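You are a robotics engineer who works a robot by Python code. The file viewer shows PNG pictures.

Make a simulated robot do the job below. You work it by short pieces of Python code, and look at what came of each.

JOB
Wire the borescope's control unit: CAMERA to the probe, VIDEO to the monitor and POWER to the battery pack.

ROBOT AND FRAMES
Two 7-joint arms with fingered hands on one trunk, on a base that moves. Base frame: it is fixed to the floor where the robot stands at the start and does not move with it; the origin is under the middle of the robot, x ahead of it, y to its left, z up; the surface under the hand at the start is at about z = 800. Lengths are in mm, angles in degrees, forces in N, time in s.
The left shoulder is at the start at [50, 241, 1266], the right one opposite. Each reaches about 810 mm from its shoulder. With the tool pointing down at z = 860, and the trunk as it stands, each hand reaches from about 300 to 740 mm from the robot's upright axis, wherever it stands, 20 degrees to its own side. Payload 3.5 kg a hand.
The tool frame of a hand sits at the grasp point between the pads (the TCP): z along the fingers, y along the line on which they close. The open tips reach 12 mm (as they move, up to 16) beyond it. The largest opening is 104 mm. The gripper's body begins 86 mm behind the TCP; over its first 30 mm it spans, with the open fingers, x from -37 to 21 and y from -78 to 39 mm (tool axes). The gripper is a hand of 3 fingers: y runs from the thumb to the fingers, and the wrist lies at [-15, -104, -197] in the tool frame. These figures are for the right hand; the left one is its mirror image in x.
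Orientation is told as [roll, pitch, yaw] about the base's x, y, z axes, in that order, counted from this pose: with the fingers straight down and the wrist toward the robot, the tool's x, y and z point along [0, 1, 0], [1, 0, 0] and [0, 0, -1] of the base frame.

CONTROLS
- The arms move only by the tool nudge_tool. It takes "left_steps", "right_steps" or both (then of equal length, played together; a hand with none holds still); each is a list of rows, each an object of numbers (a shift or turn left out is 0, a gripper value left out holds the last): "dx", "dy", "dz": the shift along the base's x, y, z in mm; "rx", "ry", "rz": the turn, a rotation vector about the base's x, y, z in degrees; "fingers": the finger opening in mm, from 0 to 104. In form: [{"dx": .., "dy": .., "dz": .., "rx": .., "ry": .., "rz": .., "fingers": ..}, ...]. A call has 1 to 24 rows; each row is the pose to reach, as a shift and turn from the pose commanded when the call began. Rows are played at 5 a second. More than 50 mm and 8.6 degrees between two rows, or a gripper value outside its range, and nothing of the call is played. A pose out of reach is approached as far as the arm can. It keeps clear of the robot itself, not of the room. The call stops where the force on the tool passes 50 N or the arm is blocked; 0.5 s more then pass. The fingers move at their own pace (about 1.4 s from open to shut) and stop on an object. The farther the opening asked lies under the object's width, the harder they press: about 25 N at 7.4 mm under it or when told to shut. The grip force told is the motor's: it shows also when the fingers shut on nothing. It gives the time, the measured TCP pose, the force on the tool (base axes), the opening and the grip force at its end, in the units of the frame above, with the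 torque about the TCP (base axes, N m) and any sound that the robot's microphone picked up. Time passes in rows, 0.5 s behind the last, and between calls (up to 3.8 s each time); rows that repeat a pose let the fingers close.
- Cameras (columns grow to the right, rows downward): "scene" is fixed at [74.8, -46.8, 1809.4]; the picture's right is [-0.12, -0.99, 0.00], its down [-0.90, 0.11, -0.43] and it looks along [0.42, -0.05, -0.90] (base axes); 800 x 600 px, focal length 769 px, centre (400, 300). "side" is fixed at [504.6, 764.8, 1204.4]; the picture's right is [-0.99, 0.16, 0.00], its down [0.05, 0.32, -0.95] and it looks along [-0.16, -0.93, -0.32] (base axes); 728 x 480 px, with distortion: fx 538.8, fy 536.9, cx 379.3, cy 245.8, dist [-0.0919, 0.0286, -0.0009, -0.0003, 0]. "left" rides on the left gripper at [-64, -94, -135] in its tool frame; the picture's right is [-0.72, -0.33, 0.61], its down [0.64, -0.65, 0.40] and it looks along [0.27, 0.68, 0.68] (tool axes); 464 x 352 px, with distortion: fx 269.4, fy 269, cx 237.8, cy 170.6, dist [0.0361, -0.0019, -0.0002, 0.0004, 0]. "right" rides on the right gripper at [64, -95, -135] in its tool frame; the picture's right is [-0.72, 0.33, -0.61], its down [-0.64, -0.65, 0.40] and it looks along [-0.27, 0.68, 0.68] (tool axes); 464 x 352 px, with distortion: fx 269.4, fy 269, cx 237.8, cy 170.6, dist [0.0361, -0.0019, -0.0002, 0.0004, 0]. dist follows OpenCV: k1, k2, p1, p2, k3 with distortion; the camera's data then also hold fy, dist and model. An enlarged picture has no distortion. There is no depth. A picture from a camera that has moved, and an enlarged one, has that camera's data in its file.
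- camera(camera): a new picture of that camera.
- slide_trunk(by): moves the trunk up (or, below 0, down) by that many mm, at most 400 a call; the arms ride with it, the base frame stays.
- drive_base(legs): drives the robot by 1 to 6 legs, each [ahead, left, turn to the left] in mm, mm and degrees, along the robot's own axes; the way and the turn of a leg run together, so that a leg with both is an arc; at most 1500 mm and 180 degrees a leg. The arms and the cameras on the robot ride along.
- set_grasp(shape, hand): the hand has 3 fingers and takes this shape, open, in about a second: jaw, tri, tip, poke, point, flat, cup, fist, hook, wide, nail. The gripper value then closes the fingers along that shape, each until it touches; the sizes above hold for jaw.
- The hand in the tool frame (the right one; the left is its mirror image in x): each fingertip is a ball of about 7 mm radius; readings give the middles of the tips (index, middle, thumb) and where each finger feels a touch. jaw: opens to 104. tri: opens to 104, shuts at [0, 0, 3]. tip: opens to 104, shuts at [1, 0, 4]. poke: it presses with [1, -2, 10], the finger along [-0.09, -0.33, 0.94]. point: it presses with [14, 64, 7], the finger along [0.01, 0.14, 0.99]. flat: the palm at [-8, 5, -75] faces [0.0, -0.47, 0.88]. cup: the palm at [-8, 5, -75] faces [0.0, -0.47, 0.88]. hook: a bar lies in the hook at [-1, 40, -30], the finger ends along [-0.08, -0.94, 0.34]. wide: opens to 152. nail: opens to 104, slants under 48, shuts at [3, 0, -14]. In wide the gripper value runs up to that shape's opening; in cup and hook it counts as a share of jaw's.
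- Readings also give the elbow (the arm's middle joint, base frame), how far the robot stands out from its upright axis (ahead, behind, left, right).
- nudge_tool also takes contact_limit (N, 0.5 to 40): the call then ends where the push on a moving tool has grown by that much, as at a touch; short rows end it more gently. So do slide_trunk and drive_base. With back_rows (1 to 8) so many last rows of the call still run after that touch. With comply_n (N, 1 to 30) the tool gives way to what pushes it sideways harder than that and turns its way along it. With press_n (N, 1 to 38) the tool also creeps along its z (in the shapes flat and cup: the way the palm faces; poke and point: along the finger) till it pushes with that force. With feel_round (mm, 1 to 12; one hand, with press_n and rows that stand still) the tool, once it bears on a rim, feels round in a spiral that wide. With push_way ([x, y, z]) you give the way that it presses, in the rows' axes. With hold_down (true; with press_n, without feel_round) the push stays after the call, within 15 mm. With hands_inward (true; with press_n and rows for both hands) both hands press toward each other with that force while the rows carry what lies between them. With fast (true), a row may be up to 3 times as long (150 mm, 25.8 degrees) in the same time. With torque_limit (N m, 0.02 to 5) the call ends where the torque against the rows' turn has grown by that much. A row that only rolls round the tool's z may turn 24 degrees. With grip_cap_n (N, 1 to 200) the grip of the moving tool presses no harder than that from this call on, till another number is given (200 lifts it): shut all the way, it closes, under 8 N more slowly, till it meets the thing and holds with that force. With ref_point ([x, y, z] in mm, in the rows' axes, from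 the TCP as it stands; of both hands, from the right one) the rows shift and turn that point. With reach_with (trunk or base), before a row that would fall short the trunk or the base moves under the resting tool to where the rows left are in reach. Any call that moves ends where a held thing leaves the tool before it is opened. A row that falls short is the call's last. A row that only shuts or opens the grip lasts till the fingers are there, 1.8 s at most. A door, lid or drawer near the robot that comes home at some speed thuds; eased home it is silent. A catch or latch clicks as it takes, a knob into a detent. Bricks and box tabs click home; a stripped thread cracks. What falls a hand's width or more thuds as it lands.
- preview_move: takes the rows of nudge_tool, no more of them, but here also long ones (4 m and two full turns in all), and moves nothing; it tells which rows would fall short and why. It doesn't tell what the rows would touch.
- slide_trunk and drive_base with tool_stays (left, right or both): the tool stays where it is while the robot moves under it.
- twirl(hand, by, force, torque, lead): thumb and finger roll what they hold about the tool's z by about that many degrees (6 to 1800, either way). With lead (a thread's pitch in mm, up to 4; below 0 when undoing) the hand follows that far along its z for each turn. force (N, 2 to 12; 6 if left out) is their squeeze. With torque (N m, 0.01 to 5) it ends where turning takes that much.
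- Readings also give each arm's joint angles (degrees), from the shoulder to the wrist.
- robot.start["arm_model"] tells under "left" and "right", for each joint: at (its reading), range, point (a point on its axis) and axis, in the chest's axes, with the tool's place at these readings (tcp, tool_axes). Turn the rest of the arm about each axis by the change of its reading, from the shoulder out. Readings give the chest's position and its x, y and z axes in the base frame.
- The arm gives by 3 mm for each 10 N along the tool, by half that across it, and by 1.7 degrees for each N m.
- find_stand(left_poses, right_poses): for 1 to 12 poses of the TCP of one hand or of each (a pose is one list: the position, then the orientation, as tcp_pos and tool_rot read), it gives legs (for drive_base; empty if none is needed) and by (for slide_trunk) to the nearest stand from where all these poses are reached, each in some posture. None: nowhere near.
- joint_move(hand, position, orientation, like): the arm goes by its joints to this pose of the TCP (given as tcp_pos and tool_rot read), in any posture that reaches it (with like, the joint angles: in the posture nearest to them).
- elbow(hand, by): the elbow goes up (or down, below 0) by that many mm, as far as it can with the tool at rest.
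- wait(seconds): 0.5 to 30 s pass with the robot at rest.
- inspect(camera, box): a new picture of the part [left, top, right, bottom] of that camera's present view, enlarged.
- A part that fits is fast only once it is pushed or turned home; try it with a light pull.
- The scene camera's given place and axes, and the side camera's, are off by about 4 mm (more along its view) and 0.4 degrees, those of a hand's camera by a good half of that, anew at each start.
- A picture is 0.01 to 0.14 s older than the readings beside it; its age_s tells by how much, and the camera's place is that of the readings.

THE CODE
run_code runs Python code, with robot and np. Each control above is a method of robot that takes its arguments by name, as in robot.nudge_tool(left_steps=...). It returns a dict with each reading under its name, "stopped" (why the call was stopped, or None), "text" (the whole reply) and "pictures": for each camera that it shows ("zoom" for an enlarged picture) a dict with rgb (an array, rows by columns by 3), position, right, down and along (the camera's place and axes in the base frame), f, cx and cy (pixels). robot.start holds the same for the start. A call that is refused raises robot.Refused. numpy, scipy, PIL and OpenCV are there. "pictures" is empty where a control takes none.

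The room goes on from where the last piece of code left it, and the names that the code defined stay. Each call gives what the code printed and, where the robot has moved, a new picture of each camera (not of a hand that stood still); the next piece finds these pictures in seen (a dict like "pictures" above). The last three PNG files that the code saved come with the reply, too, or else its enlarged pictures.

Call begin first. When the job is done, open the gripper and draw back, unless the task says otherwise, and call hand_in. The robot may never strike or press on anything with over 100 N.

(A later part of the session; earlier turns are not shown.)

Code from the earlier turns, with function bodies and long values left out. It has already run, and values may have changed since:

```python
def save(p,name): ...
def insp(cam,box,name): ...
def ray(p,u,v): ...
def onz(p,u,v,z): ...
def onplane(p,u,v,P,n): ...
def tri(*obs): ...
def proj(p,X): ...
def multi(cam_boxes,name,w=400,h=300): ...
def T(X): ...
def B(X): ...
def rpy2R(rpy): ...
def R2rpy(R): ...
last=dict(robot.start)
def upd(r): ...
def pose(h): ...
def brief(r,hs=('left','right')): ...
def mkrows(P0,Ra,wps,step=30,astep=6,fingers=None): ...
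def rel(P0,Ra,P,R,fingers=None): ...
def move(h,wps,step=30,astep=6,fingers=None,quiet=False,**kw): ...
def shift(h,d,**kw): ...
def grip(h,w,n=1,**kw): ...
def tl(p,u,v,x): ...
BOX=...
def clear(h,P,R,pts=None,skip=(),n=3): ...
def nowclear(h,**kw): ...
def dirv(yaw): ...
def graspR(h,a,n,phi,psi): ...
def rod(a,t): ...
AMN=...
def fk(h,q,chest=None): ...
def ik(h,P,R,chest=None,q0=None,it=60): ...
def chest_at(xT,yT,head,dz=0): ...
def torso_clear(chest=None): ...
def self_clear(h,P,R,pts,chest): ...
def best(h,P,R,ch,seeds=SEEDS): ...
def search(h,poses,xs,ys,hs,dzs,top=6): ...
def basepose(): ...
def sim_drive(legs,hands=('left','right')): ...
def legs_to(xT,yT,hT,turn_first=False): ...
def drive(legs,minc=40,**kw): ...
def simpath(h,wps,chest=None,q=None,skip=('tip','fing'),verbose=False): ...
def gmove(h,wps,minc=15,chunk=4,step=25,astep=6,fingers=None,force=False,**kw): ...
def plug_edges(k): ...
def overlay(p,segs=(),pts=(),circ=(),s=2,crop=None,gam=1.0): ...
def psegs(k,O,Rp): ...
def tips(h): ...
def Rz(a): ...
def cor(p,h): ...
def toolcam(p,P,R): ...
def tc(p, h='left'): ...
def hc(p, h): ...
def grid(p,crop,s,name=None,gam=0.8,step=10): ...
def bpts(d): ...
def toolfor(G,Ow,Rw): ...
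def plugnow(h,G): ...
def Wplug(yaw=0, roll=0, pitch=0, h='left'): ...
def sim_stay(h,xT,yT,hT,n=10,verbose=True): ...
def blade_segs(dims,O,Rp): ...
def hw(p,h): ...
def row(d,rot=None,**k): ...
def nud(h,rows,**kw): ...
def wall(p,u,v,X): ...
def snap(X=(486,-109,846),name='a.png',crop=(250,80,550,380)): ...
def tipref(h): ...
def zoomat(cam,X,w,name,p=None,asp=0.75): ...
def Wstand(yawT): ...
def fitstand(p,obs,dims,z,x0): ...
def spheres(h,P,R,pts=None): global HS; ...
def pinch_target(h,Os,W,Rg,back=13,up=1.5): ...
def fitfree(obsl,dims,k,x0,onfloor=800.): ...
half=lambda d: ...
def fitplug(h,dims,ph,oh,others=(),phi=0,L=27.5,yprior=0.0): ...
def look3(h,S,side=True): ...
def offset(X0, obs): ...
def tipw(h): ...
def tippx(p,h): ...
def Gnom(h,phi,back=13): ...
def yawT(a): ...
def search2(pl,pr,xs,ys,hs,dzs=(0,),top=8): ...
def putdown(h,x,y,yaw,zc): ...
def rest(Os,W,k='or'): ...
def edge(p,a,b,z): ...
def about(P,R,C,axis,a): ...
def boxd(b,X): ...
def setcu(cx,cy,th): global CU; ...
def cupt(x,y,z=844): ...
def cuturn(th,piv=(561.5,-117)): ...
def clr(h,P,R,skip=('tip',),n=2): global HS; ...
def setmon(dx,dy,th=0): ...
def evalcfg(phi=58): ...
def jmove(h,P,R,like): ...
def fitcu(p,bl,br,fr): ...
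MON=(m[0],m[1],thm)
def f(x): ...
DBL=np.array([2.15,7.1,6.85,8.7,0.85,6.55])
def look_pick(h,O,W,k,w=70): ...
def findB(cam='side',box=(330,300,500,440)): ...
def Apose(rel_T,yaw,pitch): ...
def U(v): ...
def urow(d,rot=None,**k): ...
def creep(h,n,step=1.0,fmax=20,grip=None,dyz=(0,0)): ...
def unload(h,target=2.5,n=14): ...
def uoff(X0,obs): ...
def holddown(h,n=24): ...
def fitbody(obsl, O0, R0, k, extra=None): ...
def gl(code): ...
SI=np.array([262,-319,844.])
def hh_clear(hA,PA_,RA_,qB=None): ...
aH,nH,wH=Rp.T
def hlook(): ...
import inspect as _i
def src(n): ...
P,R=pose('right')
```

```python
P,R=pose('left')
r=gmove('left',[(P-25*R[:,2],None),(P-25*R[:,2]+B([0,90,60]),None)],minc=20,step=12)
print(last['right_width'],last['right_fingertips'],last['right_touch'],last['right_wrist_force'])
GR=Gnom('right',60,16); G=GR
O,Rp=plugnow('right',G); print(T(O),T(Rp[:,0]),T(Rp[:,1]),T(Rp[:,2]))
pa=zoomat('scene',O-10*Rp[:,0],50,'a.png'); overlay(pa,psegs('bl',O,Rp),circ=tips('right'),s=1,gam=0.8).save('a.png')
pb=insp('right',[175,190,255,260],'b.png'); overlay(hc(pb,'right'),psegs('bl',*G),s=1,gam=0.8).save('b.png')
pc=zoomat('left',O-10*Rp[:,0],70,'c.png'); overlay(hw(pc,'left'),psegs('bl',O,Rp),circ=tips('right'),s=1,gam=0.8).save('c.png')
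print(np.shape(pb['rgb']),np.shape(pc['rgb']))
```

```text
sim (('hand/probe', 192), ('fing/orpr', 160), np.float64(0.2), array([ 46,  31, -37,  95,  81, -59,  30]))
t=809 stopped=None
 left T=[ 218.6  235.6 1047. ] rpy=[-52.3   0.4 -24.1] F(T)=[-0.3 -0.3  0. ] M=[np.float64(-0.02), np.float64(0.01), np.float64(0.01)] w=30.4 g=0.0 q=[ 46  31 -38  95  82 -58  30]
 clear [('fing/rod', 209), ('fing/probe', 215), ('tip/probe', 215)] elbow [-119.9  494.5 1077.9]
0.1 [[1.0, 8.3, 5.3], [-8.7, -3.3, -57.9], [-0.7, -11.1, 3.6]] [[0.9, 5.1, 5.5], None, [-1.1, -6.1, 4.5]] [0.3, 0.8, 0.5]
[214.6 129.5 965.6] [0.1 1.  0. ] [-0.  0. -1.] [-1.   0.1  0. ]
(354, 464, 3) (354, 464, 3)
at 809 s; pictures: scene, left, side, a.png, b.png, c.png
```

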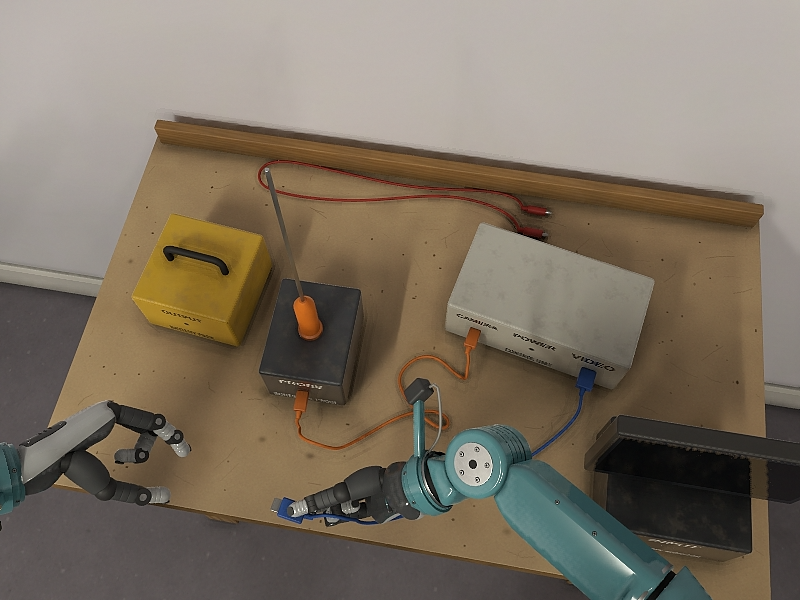

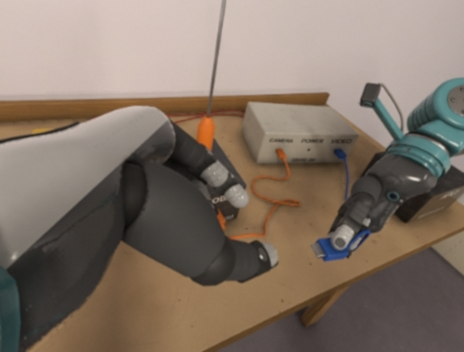

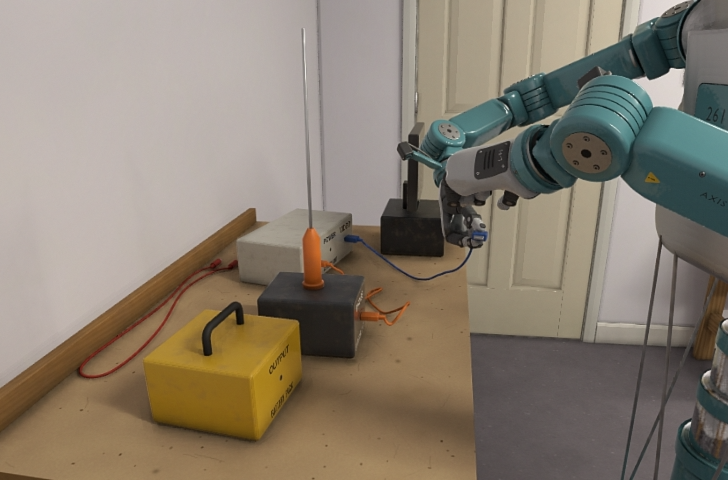

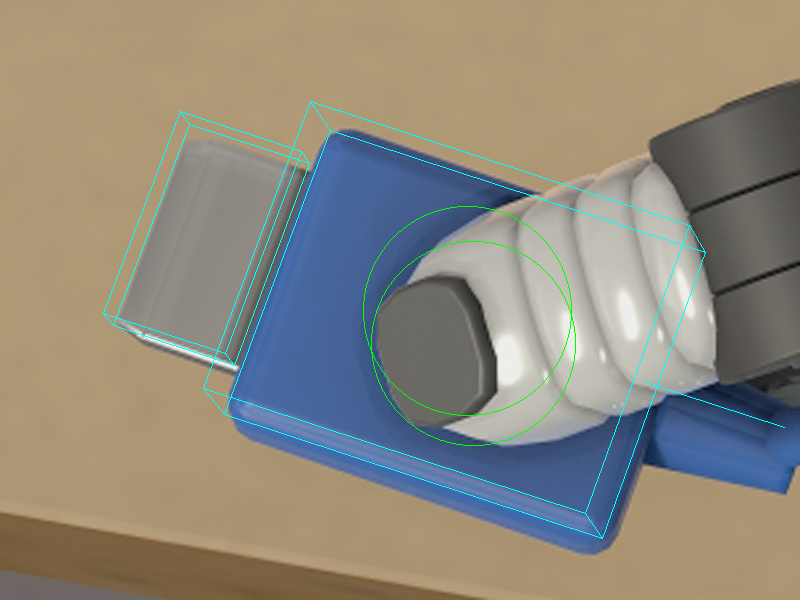

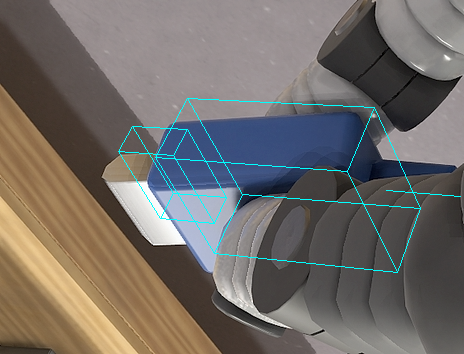

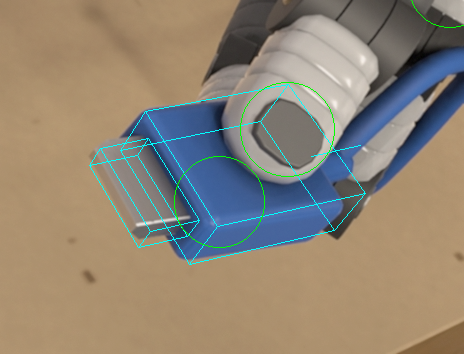

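```python
print(T(SI) if np.abs(SI[1])>0 else SI, SI, MON)
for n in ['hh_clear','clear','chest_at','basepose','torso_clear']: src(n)
print(BOX)
TH=0
for (x,y,z,yaw) in [(230,40,950,55),(230,-20,950,40),(220,-60,950,30),(220,-60,950,15),(220,-60,950,0)]:
    print((x,y,z,yaw),simpath('right',[toolfor(G,B([x,y,z]),Wplug(yaw,0,0,'right'))]))
P,R=pose('left')
for d in ([-60,150,80],[-80,200,100],[-30,200,60]):
    print(d,simpath('left',[(P+B(d),None)]))
```

```text
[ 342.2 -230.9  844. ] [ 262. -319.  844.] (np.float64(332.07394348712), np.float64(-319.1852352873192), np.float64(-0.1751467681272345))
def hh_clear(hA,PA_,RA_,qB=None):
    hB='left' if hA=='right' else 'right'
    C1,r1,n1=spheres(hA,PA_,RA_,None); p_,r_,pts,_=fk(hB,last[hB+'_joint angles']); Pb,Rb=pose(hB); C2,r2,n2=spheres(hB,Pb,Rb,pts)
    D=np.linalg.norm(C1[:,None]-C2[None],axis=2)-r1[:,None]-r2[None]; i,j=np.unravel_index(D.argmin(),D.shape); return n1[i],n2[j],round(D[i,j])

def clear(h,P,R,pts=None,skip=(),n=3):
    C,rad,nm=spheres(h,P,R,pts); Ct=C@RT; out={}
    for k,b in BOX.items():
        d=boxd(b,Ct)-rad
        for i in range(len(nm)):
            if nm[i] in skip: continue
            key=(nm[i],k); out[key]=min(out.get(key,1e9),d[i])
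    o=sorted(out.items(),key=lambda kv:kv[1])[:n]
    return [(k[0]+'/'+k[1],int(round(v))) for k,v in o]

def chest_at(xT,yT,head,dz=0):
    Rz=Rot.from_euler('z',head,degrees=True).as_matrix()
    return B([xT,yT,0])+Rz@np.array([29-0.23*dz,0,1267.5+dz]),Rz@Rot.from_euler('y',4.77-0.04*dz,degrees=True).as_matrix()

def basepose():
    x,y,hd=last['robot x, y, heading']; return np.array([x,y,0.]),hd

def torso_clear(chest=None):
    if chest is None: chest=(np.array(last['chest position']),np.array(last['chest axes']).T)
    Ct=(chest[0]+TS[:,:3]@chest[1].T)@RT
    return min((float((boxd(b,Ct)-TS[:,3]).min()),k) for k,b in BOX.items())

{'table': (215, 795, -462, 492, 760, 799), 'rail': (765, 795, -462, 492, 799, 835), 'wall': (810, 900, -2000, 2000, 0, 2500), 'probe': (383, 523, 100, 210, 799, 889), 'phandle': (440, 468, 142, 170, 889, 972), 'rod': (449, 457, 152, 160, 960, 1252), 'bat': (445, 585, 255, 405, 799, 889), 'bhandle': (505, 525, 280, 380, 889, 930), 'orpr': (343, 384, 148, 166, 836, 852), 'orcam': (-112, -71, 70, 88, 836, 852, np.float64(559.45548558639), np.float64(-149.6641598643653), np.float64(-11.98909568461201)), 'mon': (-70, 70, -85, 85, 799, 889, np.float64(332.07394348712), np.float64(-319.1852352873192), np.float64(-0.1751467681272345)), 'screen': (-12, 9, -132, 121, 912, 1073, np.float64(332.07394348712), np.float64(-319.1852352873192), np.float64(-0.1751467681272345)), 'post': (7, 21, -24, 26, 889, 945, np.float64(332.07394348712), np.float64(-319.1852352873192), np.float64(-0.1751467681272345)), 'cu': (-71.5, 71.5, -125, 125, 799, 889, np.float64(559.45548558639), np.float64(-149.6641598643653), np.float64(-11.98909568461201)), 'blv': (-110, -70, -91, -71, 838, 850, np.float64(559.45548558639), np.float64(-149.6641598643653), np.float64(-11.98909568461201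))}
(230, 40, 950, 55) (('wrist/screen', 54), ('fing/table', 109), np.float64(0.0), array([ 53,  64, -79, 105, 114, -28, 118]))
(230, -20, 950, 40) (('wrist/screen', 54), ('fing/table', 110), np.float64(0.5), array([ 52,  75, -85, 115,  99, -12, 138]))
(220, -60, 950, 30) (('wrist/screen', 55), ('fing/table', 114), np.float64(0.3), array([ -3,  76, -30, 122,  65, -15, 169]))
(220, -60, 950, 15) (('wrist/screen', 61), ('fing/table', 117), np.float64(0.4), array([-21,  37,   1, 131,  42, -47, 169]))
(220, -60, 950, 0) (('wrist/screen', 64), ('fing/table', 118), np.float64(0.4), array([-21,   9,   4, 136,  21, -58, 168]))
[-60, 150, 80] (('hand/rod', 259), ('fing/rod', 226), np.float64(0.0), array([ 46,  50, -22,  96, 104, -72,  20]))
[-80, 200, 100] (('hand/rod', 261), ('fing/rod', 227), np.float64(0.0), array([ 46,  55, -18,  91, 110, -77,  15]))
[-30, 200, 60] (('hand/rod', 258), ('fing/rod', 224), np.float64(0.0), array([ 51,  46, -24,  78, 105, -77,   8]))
at 809 s; pictures: none, as the robot has not moved
```

```python
P,R=pose('left')
r=gmove('left',[(P+B([-60,150,80]),None)])
ch,q=sim_stay('right',-330,-60,0,n=5)
def simfrom(h,ch,q,wps,verbose=False):
    P0,Ra,_,_=fk(h,q,ch); worst=('',1e9); emax=0; wf=('',1e9); q=np.array(q,float)
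    for P,R in mkrows(P0,Ra,wps,25,5):
        q,e=ik(h,P,R,ch,q,20); emax=max(emax,e); p,r,pts,_=fk(h,q,ch); c=clear(h,p,r,pts,skip=('tip','fing'),n=1)[0]
        c2=clear(h,p,r,None,skip=('hand','cam','wrist','flange'),n=1)[0]
        if verbose: print(T(P),np.round(q).astype(int),round(e),c,c2,T(pts[3]))
        if c[1]<worst[1]: worst=c
        if c2[1]<wf[1]: wf=c2
    print(worst,wf,round(emax,1),np.round(q).astype(int)); return q
for (x,y,z,yaw) in [(230,40,950,45),(230,0,940,25),(220,-20,930,0),(220,-80,930,0)]:
    print((x,y,z,yaw),end=' '); q1=simfrom('right',ch,q,[toolfor(G,B([x,y,z]),Wplug(yaw,0,0,'right'))])
```

```text
sim (('hand/rod', 259), ('fing/rod', 226), np.float64(0.0), array([ 46,  50, -22,  96, 104, -72,  20]))
t=811 stopped=None
 left T=[ 159.4  383.5 1126.9] rpy=[-52.2   0.4 -24.1] F(T)=[ 0.9 -1.1 -0.3] M=[np.float64(0.01), np.float64(0.02), np.float64(0.02)] w=30.4 g=0.0 q=[ 46  50 -22  96 103 -72  21]
 clear [('tip/table', 324), ('fing/table', 331), ('fing/rod', 344)] elbow [-179.7  561.1 1127.3]
[ 64  32 -77  71 121 -61  98] 0 [('wrist/screen', 70)] [  81.1 -271.3 1133.4] (343.34391938966013, 'table')
[ 67  20 -77  58 121 -64  95] 0 [('wrist/screen', 70)] [  66.6 -255.5 1134. ] (357.81543738268874, 'table')
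[ 70   7 -77  40 122 -69  89] 0 [('wrist/screen', 70)] [  46.9 -225.1 1142.1] (372.62295584363784, 'table')
[ 72  -7 -76  20 121 -72  83] 10 [('wrist/screen', 73)] [  17.  -193.3 1158. ] (387.7561342272836, 'table')
[ 72 -12 -72  20 115 -68  86] 32 [('wrist/screen', 84)] [ -11.3 -209.8 1160.4] (403.2042236245785, 'table')
(230, 40, 950, 45) ('cam/screen', 78) ('fing/table', 109) 0.1 [ 66  19 -85  73  97 -30 140]
(230, 0, 940, 25) ('wrist/screen', 84) ('fing/table', 104) 0.3 [ 34  13 -45  90  40 -49 167]
(220, -20, 930, 0) ('wrist/screen', 87) ('fing/table', 100) 0.4 [ 10 -15 -23  97  -4 -55 170]
(220, -80, 930, 0) ('wrist/screen', 84) ('fing/table', 100) 0.4 [  9  -5 -21 104   6 -57 169]
at 811 s; pictures: scene, left, side
```

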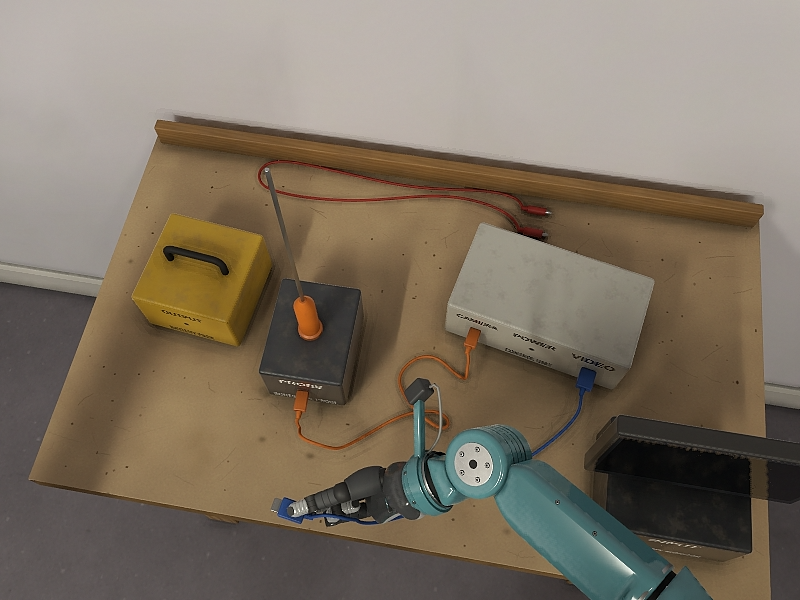

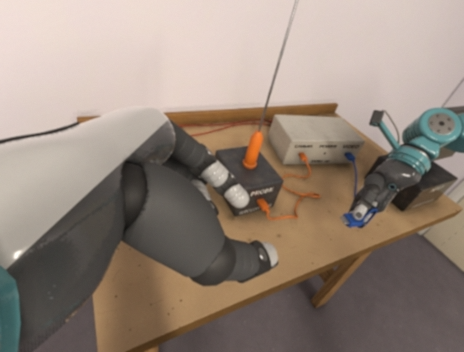

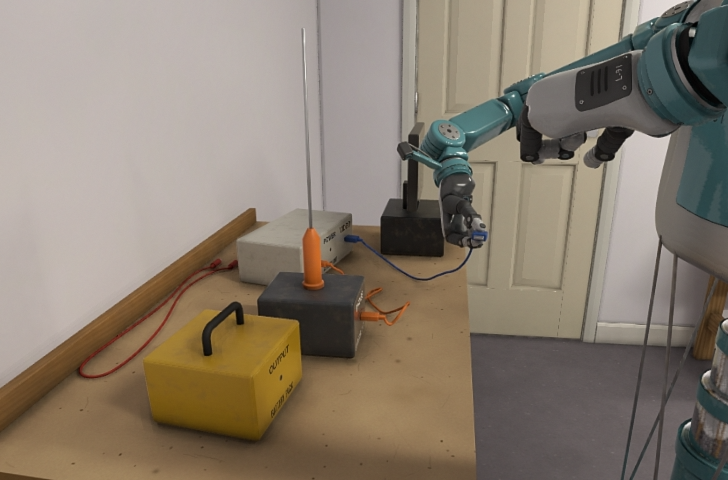

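```python
am=robot.start['arm_model']['right']
print([ (j['range']) for j in (am['joints'] if isinstance(am,dict) and 'joints' in am else am)] if True else 0)
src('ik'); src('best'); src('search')
```

```text
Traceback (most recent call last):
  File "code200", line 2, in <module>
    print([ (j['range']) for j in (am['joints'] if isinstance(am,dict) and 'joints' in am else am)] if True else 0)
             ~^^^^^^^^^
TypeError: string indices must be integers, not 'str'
at 811 s; pictures: none, as the robot has not moved
```

```python
PI,RI=toolfor(G,B(SI),Wplug(0,0,0,'right'))
print(T(PI),T(RI[:,1]),T(RI[:,2]))
rng=np.random.default_rng(1); rg=AMN['right'][5]
def sols(h,P,R,ch,n=40):
    out=[]; rg=AMN[h][5]
    for i in range(n):
        s=rg[:,0]+(rg[:,1]-rg[:,0])*rng.uniform(0.15,0.85,7); q,e=ik(h,P,R,ch,s,50)
        if e<1:
            p,r,pts,_=fk(h,q,ch); c=clear(h,p,r,pts,skip=('tip','fing','hand','cam','wrist','flange'),n=1)[0]; sc=self_clear(h,p,r,pts,ch)
            if c[1]>15 and sc>0: out.append((np.round(q).astype(int),c,round(sc),T(pts[3]).round()))
    out.sort(key=lambda o:(o[0][6]>0,o[0][5]>0,o[3][2])); return out
for st in [(-330,-300,0,0),(-330,-200,20,0),(-330,-100,0,0)]:
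    ch=chest_at(st[0],st[1],st[2]-16.6,st[3]); print(st)
    for o in sols('right',PI,RI,ch,40)[::2]: print('  ',o)
```

```text
[ 243.  -320.8  844. ] [ 0.  0. -1.] [0.9 0.5 0. ]
(-330, -300, 0, 0)
   (array([  23,    8,  -40,   78,    9,  -35, -169]), ('fore/mon', 158), 30, array([-164., -563.,  987.]))
   (array([  35,   17,  -61,   78,    4,  -33, -142]), ('fore/mon', 158), 79, array([-122., -604., 1016.]))
   (array([  39,   19,  -69,   78,    2,  -33, -132]), ('fore/mon', 158), 94, array([-106., -613., 1030.]))
   (array([  45,   21,  -79,   78,    0,  -33, -121]), ('fore/mon', 158), 109, array([ -87., -620., 1047.]))
   (array([  65,   19, -110,   78,   -7,  -34,  -84]), ('fore/mon', 158), 133, array([ -31., -613., 1110.]))
   (array([  68,   18, -115,   78,   -8,  -35,  -78]), ('fore/mon', 158), 134, array([ -24., -608., 1121.]))
(-330, -200, 20, 0)
   (array([  -5,   30,  -11,  101,   19,  -32, -170]), ('fore/mon', 158), 124, array([-167., -554., 1002.]))
   (array([  -5,   32,  -13,  101,   18,  -31, -167]), ('fore/mon', 158), 130, array([-163., -559., 1006.]))
   (array([  -3,   37,  -19,  101,   13,  -30, -156]), ('fore/mon', 158), 149, array([-148., -574., 1018.]))
   (array([  15,   55,  -52,  101,  -12,  -29, -107]), ('fore/mon', 158), 171, array([ -73., -611., 1080.]))
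   (array([ 25,  58, -66, 101, -18, -31, -95]), ('fore/mon', 158), 171, array([ -50., -612., 1100.]))
   (array([ 33,  60, -77, 101, -22, -33, -86]), ('fore/mon', 158), 171, array([ -33., -610., 1114.]))
   (array([  69,   56, -124,  101,  -30,  -42,  -56]), ('fore/mon', 158), 171, array([  31., -576., 1168.]))
   (array([  81,   49, -144,  101,  -32,  -48,  -42]), ('fore/mon', 158), 171, array([  60., -543., 1193.]))
   (array([  -6,   21,   -2,  101, -154,   35,   -7]), ('fore/mon', 158), 87, array([-189., -519.,  984.]))
   (array([  -6,   23,   -4,  101, -156,   34,   -3]), ('fore/mon', 158), 96, array([-184., -528.,  988.]))
   (array([ -6,  13,   5, 101,  29, -39, 161]), ('fore/mon', 158), 55, array([-203., -485.,  973.]))
   (array([  -6,   27,   -7,  101, -158,   33,    3]), ('fore/mon', 158), 108, array([-177., -540.,  994.]))
   (array([  -5,   32,  -13,  101, -162,   31,   12]), ('fore/mon', 158), 128, array([-164., -558., 1005.]))
   (array([ 25,  58, -66, 101, 162,  31,  86]), ('fore/mon', 158), 171, array([ -50., -612., 1100.]))
   (array([ 34,  60, -78, 101, 158,  33,  95]), ('fore/mon', 158), 171, array([ -32., -610., 1115.]))
(-330, -100, 0, 0)
   (array([  34,   44,  -61,   83,   36,  -16, -162]), ('fore/mon', 158), 192, array([-154., -533., 1069.]))
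   (array([  36,   45,  -64,   83,   33,  -15, -158]), ('fore/mon', 158), 194, array([-151., -534., 1073.]))
   (array([  45,   47,  -79,   83,   13,  -12, -129]), ('fore/mon', 158), 204, array([-131., -542., 1097.]))
   (array([  50,   47,  -87,   83,   -1,  -12, -110]), ('fore/mon', 158), 208, array([-120., -543., 1109.]))
   (array([ 56,  47, -97,  83, -18, -12, -88]), ('fore/mon', 158), 211, array([-106., -543., 1123.]))
   (array([  71,   44, -120,   83,  -42,  -18,  -51]), ('fore/mon', 158), 212, array([ -73., -532., 1158.]))
   (array([  12,   13,   -3,   83, -134,   45,  -42]), ('fore/mon', 158), 65, array([-214., -407.,  978.]))
   (array([  24,   38,  -42,   83, -133,   23,   -6]), ('fore/mon', 158), 166, array([-180., -511., 1037.]))
   (array([ 19,  32, -30,  83,  50, -29, 162]), ('fore/mon', 158), 142, array([-194., -488., 1016.]))
   (array([ 20,  34, -35,  83,  49, -27, 166]), ('fore/mon', 158), 152, array([-189., -498., 1024.]))
   (array([ 82, -18, 141,  83, -23, -68,  36]), ('fore/mon', 158), 67, array([  -1., -263., 1180.]))
   (array([ 83, -17, 144,  83, -25, -67,  34]), ('fore/mon', 158), 72, array([   2., -270., 1185.]))
   (array([  41,   46,  -72,   83, -157,   13,   37]), ('fore/mon', 158), 200, array([-139., -539., 1086.]))
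   (array([  58,   47, -100,   83,  158,   13,   98]), ('fore/mon', 158), 212, array([-102., -542., 1128.]))
   (array([  82,   37, -141,   83,  131,   27,  151]), ('fore/mon', 158), 201, array([ -40., -507., 1188.]))
at 811 s; pictures: none, as the robot has not moved
```

```python
res=[]
q0=np.array(last['right_joint angles'],float)
for x in (-130,-180,-240,-300):
  for y in (60,-20,-100,-180):
    for hd in (-45,-30,-15,0):
      for dz in (0,-100):
        ch=chest_at(x,y,hd-16.6,dz); tc=torso_clear(ch)
        if tc[0]<40: continue
        for s in ([62,42,-76,82,121,-57,100],[75,40,-120,83,135,20,120]):
            q,e=ik('right',PI,RI,ch,s,50)
            if e>1: continue
            p,r,pts,_=fk('right',q,ch); c=clear('right',p,r,pts,skip=('tip','fing','hand','cam','wrist','flange'),n=1)[0]; sc=self_clear('right',p,r,pts,ch)
            m=np.minimum(q-rg[:,0],rg[:,1]-q); m[3]-=15
            res.append((round(min(c[1]/2,m.min(),sc/2,abs(q[5])*1.2),1),(x,y,hd,dz),np.round(q).astype(int),c,round(sc),round(tc[0])))
res.sort(key=lambda r:-r[0])
for r in res[:20]: print(r)
```

```text
(np.float64(38.4), (-130, 60, -45, 0), array([ 52,  24, -78,  62, 115, -32, 105]), ('fore/mon', 158), 133, 215)
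(np.float64(36.9), (-240, 60, -45, -100), array([ 70,  14, -82,  58, 109, -36, 123]), ('fore/mon', 158), 130, 248)
(np.float64(36.5), (-130, 60, -45, 0), array([ 54,  24, -82,  62, 119, -30, 103]), ('fore/mon', 158), 135, 215)
(np.float64(36.4), (-180, 60, -45, -100), array([ 70,  27, -86,  77, 104, -30, 132]), ('fore/mon', 158), 166, 193)
(np.float64(35.9), (-300, 60, -30, -100), array([ 70,  28, -81,  63, 109, -30, 129]), ('fore/mon', 158), 170, 306)
(np.float64(33.5), (-240, 60, -30, 0), array([ 53,  24, -73,  51, 120, -31, 103]), ('fore/mon', 158), 137, 306)
(np.float64(33.5), (-240, 60, -30, 0), array([ 53,  25, -74,  51, 121, -30, 103]), ('fore/mon', 158), 138, 306)
(np.float64(33.0), (-130, 60, -45, -100), array([ 68,  36, -87,  89, 100, -28, 136]), ('fore/mon', 158), 192, 150)
(np.float64(32.1), (-300, 60, -15, 0), array([ 47,  37, -65,  55, 122, -27, 106]), ('fore/mon', 158), 174, 364)
(np.float64(30.7), (-300, 60, -15, 0), array([ 49,  37, -69,  55, 126, -26, 104]), ('fore/mon', 158), 176, 364)
(np.float64(28.7), (-240, 60, -30, -100), array([ 69,  40, -86,  82, 103, -24, 139]), ('fore/mon', 158), 202, 250)
(np.float64(28.3), (-180, 60, -30, 0), array([ 49,  37, -76,  70, 117, -24, 110]), ('fore/mon', 158), 175, 254)
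(np.float64(27.8), (-180, 60, -30, 0), array([ 49,  37, -77,  70, 118, -23, 109]), ('fore/mon', 158), 176, 254)
(np.float64(27.6), (-180, -20, -45, 0), array([ 54,  14, -87,  62, 106, -23, 120]), ('fore/mon', 158), 101, 256)
(np.float64(26.6), (-180, 60, -45, 0), array([ 56,  12, -79,  44, 122, -36,  97]), ('fore/mon', 158), 98, 256)
(np.float64(26.5), (-180, 60, -45, 0), array([ 54,  12, -75,  44, 118, -37,  98]), ('fore/mon', 158), 95, 256)
(np.float64(25.9), (-300, 60, -30, -100), array([  80,   28, -102,   63,  136,  -22,  117]), ('fore/mon', 158), 174, 306)
(np.float64(24.3), (-180, -20, 0, 0), array([  62,   69, -121,  105,  115,   27,  135]), ('fore/mon', 158), 189, 268)
(np.float64(23.9), (-300, -100, 0, 0), array([  70,   47, -121,   90,  140,   23,  125]), ('fore/mon', 158), 200, 376)
(np.float64(23.7), (-240, 60, -15, 0), array([ 40,  48, -66,  73, 118, -20, 111]), ('fore/mon', 158), 206, 310)
at 811 s; pictures: none, as the robot has not moved
```

```python
r=drive([[0.,0.,-23.]],minc=40)
brief(last); O,Rp=plugnow('right',G); print(T(O),np.degrees(np.arctan2(T(Rp[:,0])[1],T(Rp[:,0])[0])),last['right_touch'])
ps=robot.camera(camera='scene')['pictures']['scene']; save(ps,'a.png'); ps=robot.camera(camera='side')['pictures']['side']; save(ps,'b.png'); ps=robot.camera(camera='left')['pictures']['left']; save(ps,'c.png')
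```

```text
legs [[  0.   0. -23.]] {'left': ('fing/rod', 144), 'right': ('cam/screen', 20), 'torso': ('table', 327)}
NOT DRIVEN
t=811 stopped=None
 left T=[ 159.4  383.5 1126.9] rpy=[-52.2   0.4 -24.1] F(T)=[ 0.9 -1.1 -0.3] M=[np.float64(0.01), np.float64(0.02), np.float64(0.02)] w=30.4 g=0.0 q=[ 46  50 -22  96 103 -72  21]
 right T=[213.7 110.2 965.4] rpy=[-170.    89.6  105.4] F(T)=[ 0.2  0.5 -0.6] M=[np.float64(0.01), np.float64(-0.01), np.float64(-0.01)] w=0.1 g=13.7 q=[ 62  42 -76  82 121 -57 100]
[214.7 129.2 965.5] 81.99931246744883 [[1.2, 5.2, 5.2], None, [-1.1, -6.4, 4.4]]
at 811 s; pictures: a.png, b.png, c.png
```

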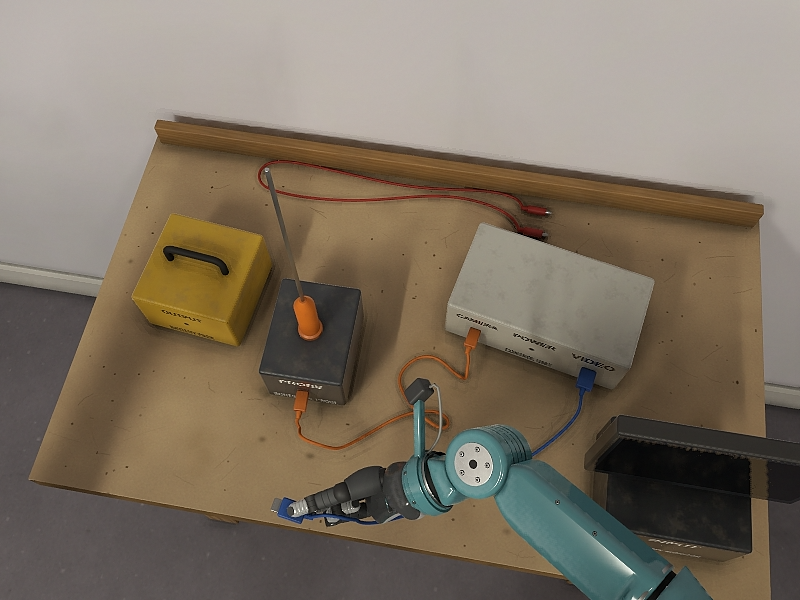

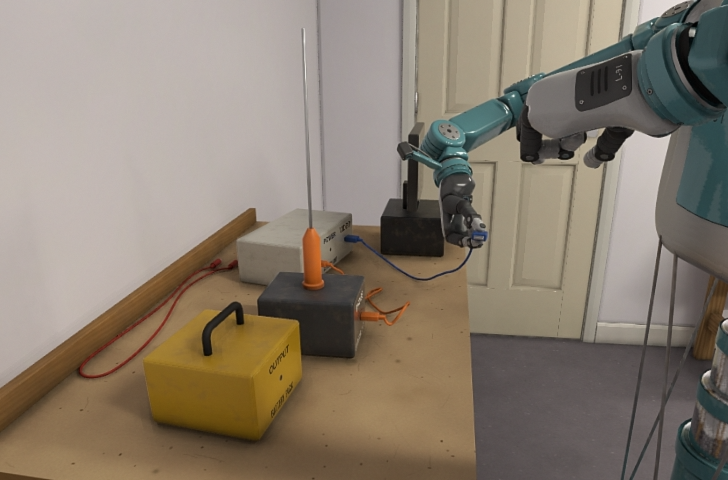

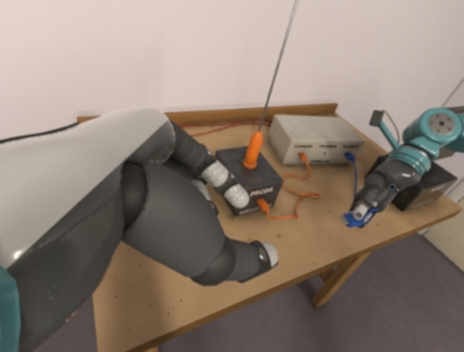

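```python
r=gmove('right',[toolfor(G,B([215,110,960]),Wplug(62,0,0,'right'))],minc=30)
r=drive([[0.,0.,-23.]],minc=40)
brief(last); O,Rp=plugnow('right',G); print(T(O),np.degrees(np.arctan2(T(Rp[:,0])[1],T(Rp[:,0])[0])),last['right_touch'])
```

```text
sim (('wrist/screen', 70), ('fing/table', 119), np.float64(0.1), array([ 59,  54, -82, 103, 107, -32, 125]))
t=813 stopped=None
 right T=[208.3  93.  959.6] rpy=[  -9.4   89.6 -113.9] F(T)=[ 0.4 -0.3 -0.6] M=[np.float64(0.0), np.float64(0.04), np.float64(-0.05)] w=0.1 g=14.3 q=[ 59  54 -81 103 106 -32 126]
 clear [('wrist/screen', 94), ('fore/screen', 103), ('fing/table', 121)] elbow [  67.3 -334.8 1151. ]
legs [[  0.   0. -23.]] {'left': ('fing/rod', 144), 'right': ('cam/screen', 62), 'torso': ('table', 327)}
base [-263.3   60.7    0. ] -8.099999999999998 None
t=815 stopped=None
 left T=[ 249.4  197.  1127. ] rpy=[-52.3   0.4 -46.7] F(T)=[-0.6  0.1  0.1] M=[np.float64(0.02), np.float64(0.02), np.float64(0.01)] w=30.4 g=0.1 q=[ 46  50 -22  96 103 -72  21]
 right T=[183.6 -89.4 960.3] rpy=[  -8.8   89.7 -136.1] F(T)=[0.1 0.6 0.2] M=[np.float64(0.03), np.float64(0.0), np.float64(0.01)] w=0.1 g=13.4 q=[ 59  54 -81 103 106 -32 126]
[197.2 -76.  960.2] 39.29973519952142 [[1.5, 5.5, 4.4], None, [-0.6, -6.4, 4.2]]
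at 815 s; pictures: scene, right, left, side
```

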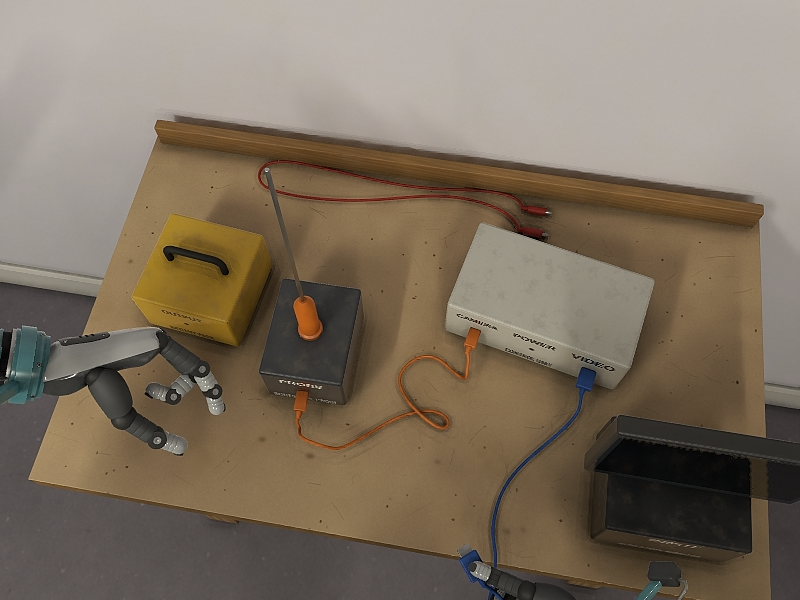

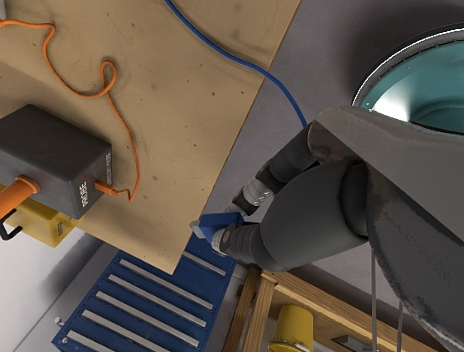

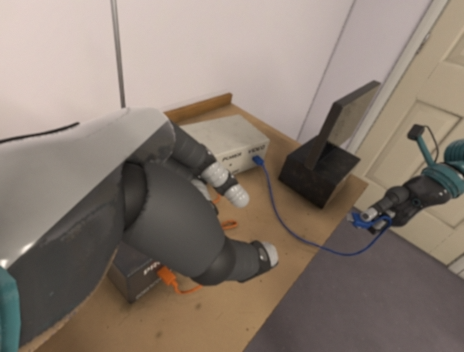

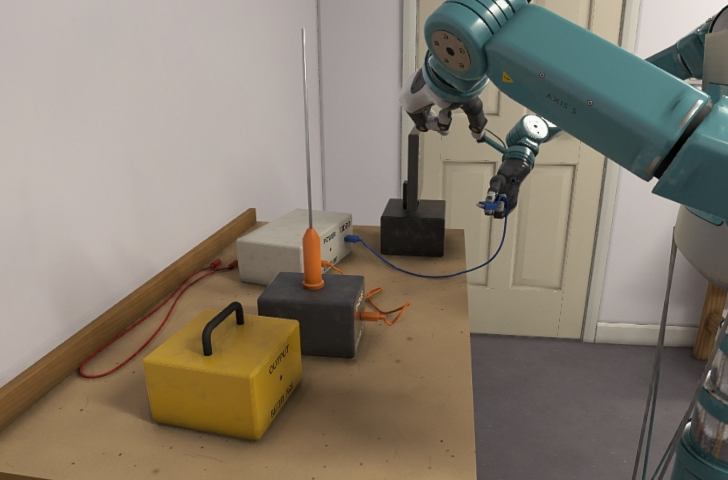

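```python
L=legs_to(-220,65,-31,turn_first=True); print(L)
L1=[[L[1][0]*0+ (Rz(-(basepose()[1]-11.5))@(B([-220,65,0])-basepose()[0]))[0], (Rz(-(basepose()[1]-11.5))@(B([-220,65,0])-basepose()[0]))[1], -23.]]
L1=[[float(x) for x in L1[0]]]
r=drive(L1,minc=40)
brief(last); O,Rp=plugnow('right',G); print(T(O),np.degrees(np.arctan2(T(Rp[:,0])[1],T(Rp[:,0])[0])),last['right_touch'])
print(simpath('right',[toolfor(G,B([225,-300,900]),Wplug(0,0,0,'right')),toolfor(G,B(SI-np.array([20,0,0])),Wplug(0,0,0,'right')),(PI,RI)]))
```

```text
[[0.0, 0.0, -22.900000000000002], [34.91672249804966, 25.992564608839356, 0.0]]
legs [[ 39.4  18.6 -23. ]] {'left': ('wrist/rod', 15), 'right': ('fing/mon', 107), 'torso': ('table', 283)}
NOT DRIVEN
t=815 stopped=None
 left T=[ 249.4  197.  1127. ] rpy=[-52.3   0.4 -46.7] F(T)=[-0.6  0.1  0.1] M=[np.float64(0.02), np.float64(0.02), np.float64(0.01)] w=30.4 g=0.1 q=[ 46  50 -22  96 103 -72  21]
 right T=[183.6 -89.4 960.3] rpy=[  -8.8   89.7 -136.1] F(T)=[0.1 0.6 0.2] M=[np.float64(0.03), np.float64(0.0), np.float64(0.01)] w=0.1 g=13.4 q=[ 59  54 -81 103 106 -32 126]
[197.2 -76.  960.2] 39.29973519952142 [[1.5, 5.5, 4.4], None, [-0.6, -6.4, 4.2]]
(('hand/table', 47), ('fing/table', 7), np.float64(0.2), array([ 32,  54, -58,  75, 121, -18, 110]))
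at 815 s; pictures: none, as the robot has not moved
```

```python
P,R=pose('left')
for d in ([-120,0,0],[-130,40,20],[-150,60,0]):
    print(d,simpath('left',[(P+B(d),None)]))
r=gmove('left',[(P+B([-130,40,20]),None)])
r=drive(L1,minc=40)
brief(last); O,Rp=plugnow('right',G); print(T(O),np.degrees(np.arctan2(T(Rp[:,0])[1],T(Rp[:,0])[0])),last['right_touch'])
print(simpath('right',[toolfor(G,B([225,-300,900]),Wplug(0,0,0,'right')),toolfor(G,B(SI-np.array([20,0,0])),Wplug(0,0,0,'right')),(PI,RI)]))
```

```text
[-120, 0, 0] (('hand/rod', 188), ('fing/rod', 170), np.float64(0.0), array([ 17,  67,  -5, 126, 108, -58,  30]))
[-130, 40, 20] (('hand/rod', 189), ('fing/rod', 171), np.float64(0.1), array([  3,  71,  13, 125, 117, -61,  24]))
[-150, 60, 0] (('hand/rod', 190), ('fing/rod', 172), np.float64(0.1), array([-12,  66,  26, 127, 117, -65,  19]))
sim (('hand/rod', 189), ('fing/rod', 171), np.float64(0.1), array([  3,  71,  13, 125, 117, -61,  24]))
t=817 stopped=None
 left T=[ 121.4  235.  1147.6] rpy=[-52.3   0.2 -46.6] F(T)=[ 0.5  0.4 -0.3] M=[np.float64(0.01), np.float64(-0.02), np.float64(0.03)] w=30.4 g=0.0 q=[  5  69  12 125 116 -63  25]
 clear [('fing/rod', 280), ('hand/rod', 298), ('tip/rod', 320)] elbow [-109.7  570.1 1163.1]
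legs [[ 39.4  18.6 -23. ]] {'left': ('wrist/rod', 145), 'right': ('fing/mon', 107), 'torso': ('table', 283)}
base [-221.7   65.9    0. ] -31.0 None
t=819 stopped=None
 left T=[ 199.1   77.5 1147.2] rpy=[-52.3   0.3 -69.8] F(T)=[-0.2 -0.3  0.7] M=[np.float64(0.03), np.float64(0.03), np.float64(0.03)] w=30.4 g=0.1 q=[  5  69  12 125 116 -63  25]
 right T=[ 131.1 -246.2  960.1] rpy=[  -5.1   89.8 -155.2] F(T)=[-0.1 -1.1  0.6] M=[np.float64(0.01), np.float64(0.01), np.float64(0.01)] w=0.1 g=14.0 q=[ 59  54 -81 103 106 -32 126]
[ 148.9 -239.1  960. ] 16.499866691912047 [[0.9, 5.6, 5.1], None, [-1.3, -6.4, 3.2]]
(('hand/table', 47), ('fing/table', 7), np.float64(0.1), array([ 50,  28, -71,  57, 115, -31, 106]))
at 819 s; pictures: scene, right, left, side
```

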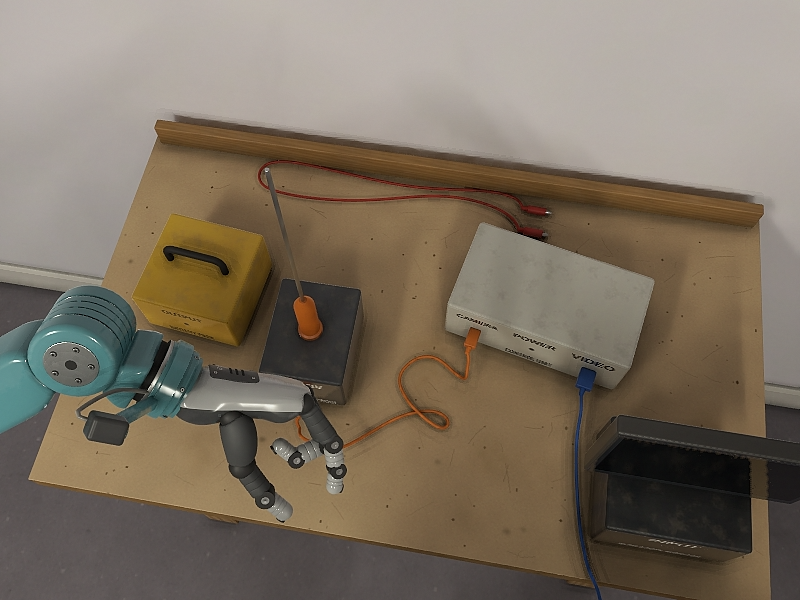

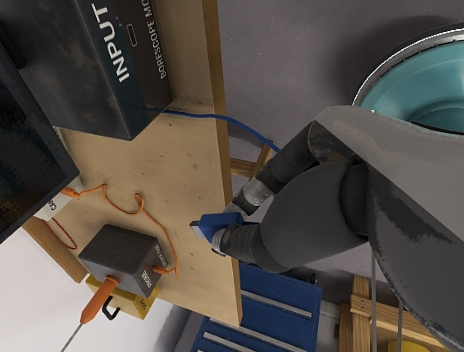

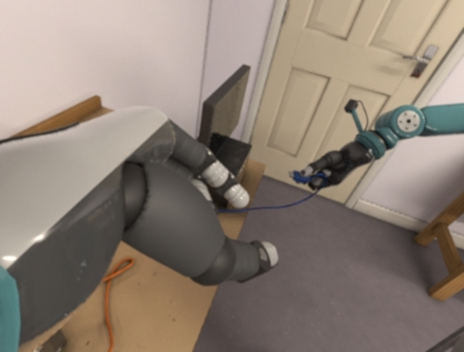

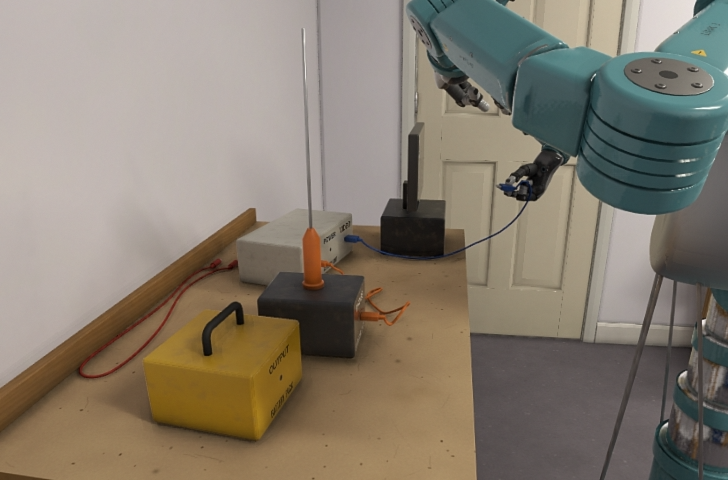

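```python
r=gmove('right',[toolfor(G,B([200,-290,905]),Wplug(4,0,0,'right')),toolfor(G,B([222,-319,856]),Wplug(0,0,0,'right'))],minc=30)
O,Rp=plugnow('right',G); print(T(O),last['right_touch'])
pa=zoomat('scene',O+10*Rp[:,0],60,'a.png'); overlay(pa,psegs('bl',O,Rp),pts=[B(SI)],s=1,gam=0.7).save('a.png')
pb=insp('right',[140,150,240,260],'b.png'); overlay(hw(pb,'right'),psegs('bl',O,Rp),pts=[B(SI)],s=2,gam=0.7).save('b.png')
pc=zoomat('side',O+10*Rp[:,0],50,'c.png'); overlay(pc,psegs('bl',O,Rp),pts=[B(SI)],s=1,gam=0.7).save('c.png')
```

```text
sim (('hand/table', 86), ('fing/table', 35), np.float64(0.0), array([ 49,  38, -75,  72, 113, -26, 113]))
t=821 stopped=None
 right T=[ 200.5 -321.6  855.1] rpy=[-129.1   89.8   64.4] F(T)=[ 0.1  0.1 -0.2] M=[np.float64(-0.02), np.float64(-0.05), np.float64(0.03)] w=0.1 g=14.0 q=[ 48  38 -73  72 112 -26 114]
 clear [('fing/table', 35), ('tip/table', 42), ('tip/mon', 49)] elbow [-226.9 -400.7 1084.7]
[ 219.6 -319.8  855.1] [[0.6, 4.8, 4.8], None, [-1.5, -6.4, 4.1]]
Traceback (most recent call last):
  File "code208", line 4, in <module>
    pb=insp('right',[140,150,240,260],'b.png'); overlay(hw(pb,'right'),psegs('bl',O,Rp),pts=[B(SI)],s=2,gam=0.7).save('b.png')
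                                                        ~~^^^^^^^^^^^^
  File "code39", line 6, in hw
    q=hc(p,h); P,R=pose(h); w=dict(q); w['position']=P+R@q['position']
  File "code28", line 5, in hc
    return cor(tc(p,h),h)
               ~~^^^^^
TypeError: 'tuple' object is not callable
at 821 s; pictures: scene, right, side, a.png, b.png
```

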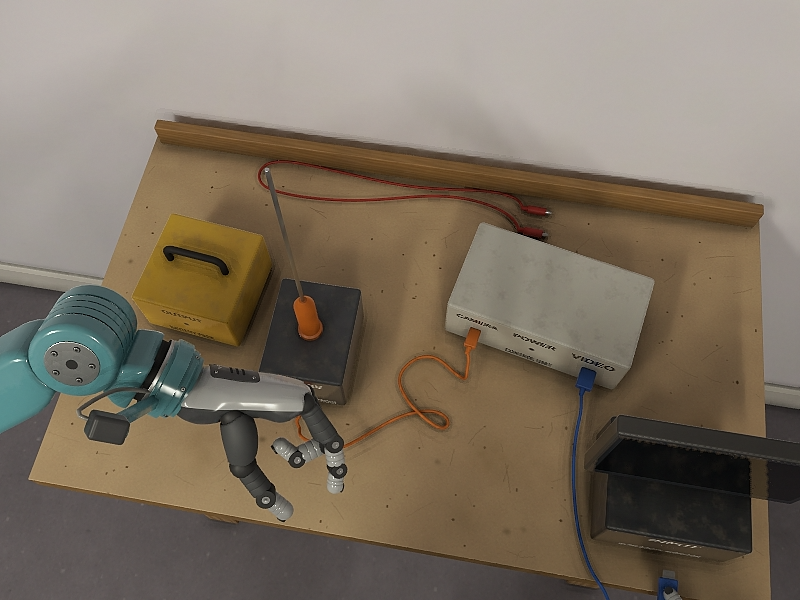

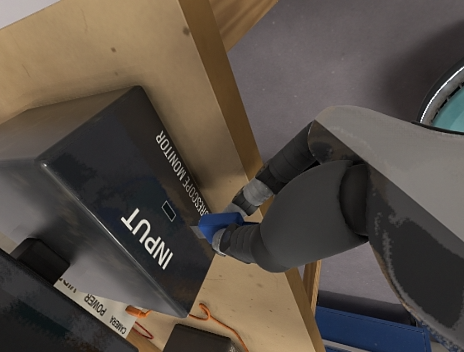

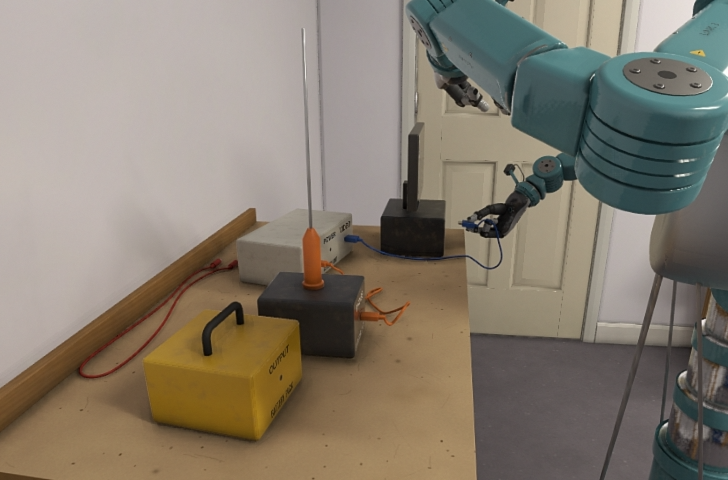

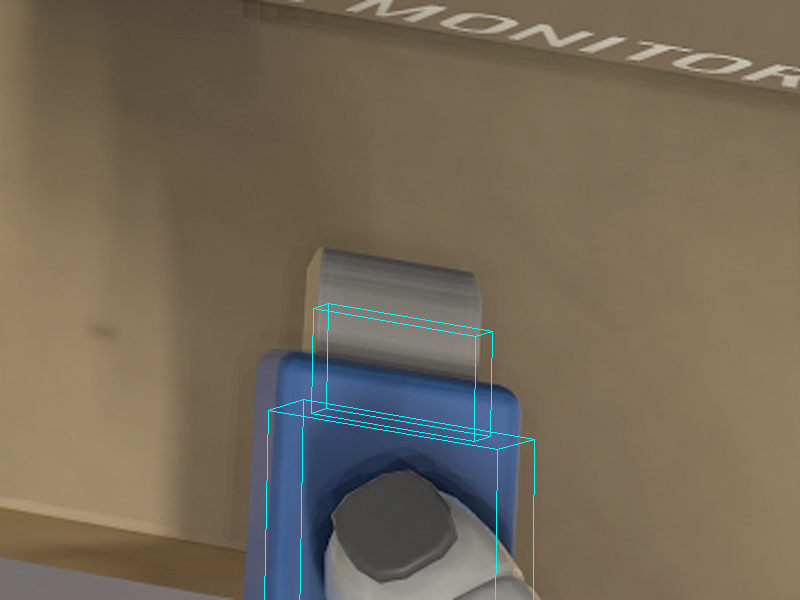

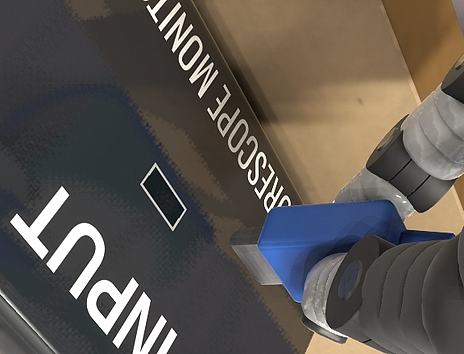

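```python
def tc(p,h): return toolcam(p,*pose(h))
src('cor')
O,Rp=plugnow('right',G)
pb=insp('right',[175,195,255,255],'b.png'); grid(pb,(40,60,300,290),4,'b.png',gam=0.7)
pa=zoomat('scene',O-0*Rp[:,0],50,'a.png'); grid(pa,(200,100,600,600),2,'a.png',gam=0.8,step=20)
pc=zoomat('side',O-5*Rp[:,0],36,'c.png'); overlay(pc,psegs('bl',O,Rp),pts=[B(SI)],s=1,gam=0.7).save('c.png')
print({k:proj(hc(pb,'right'),G[0]+G[1]@np.array(v)).round() for k,v in bpts(DBL).items()})
print({k:proj(pa,O+Rp@np.array(v)).round() for k,v in bpts(DBL).items()})
```

```text
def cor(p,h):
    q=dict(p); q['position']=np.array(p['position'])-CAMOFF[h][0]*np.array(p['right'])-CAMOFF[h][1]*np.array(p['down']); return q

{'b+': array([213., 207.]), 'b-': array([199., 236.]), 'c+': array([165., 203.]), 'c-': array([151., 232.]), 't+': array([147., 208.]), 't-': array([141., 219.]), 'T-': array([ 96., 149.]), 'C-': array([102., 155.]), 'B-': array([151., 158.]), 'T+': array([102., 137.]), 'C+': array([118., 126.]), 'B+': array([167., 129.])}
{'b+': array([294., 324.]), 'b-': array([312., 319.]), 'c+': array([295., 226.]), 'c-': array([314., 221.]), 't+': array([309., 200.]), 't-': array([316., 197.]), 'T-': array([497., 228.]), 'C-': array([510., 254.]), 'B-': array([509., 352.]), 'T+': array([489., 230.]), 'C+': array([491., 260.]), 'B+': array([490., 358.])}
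at 821 s; pictures: b.png, a.png, c.png
```

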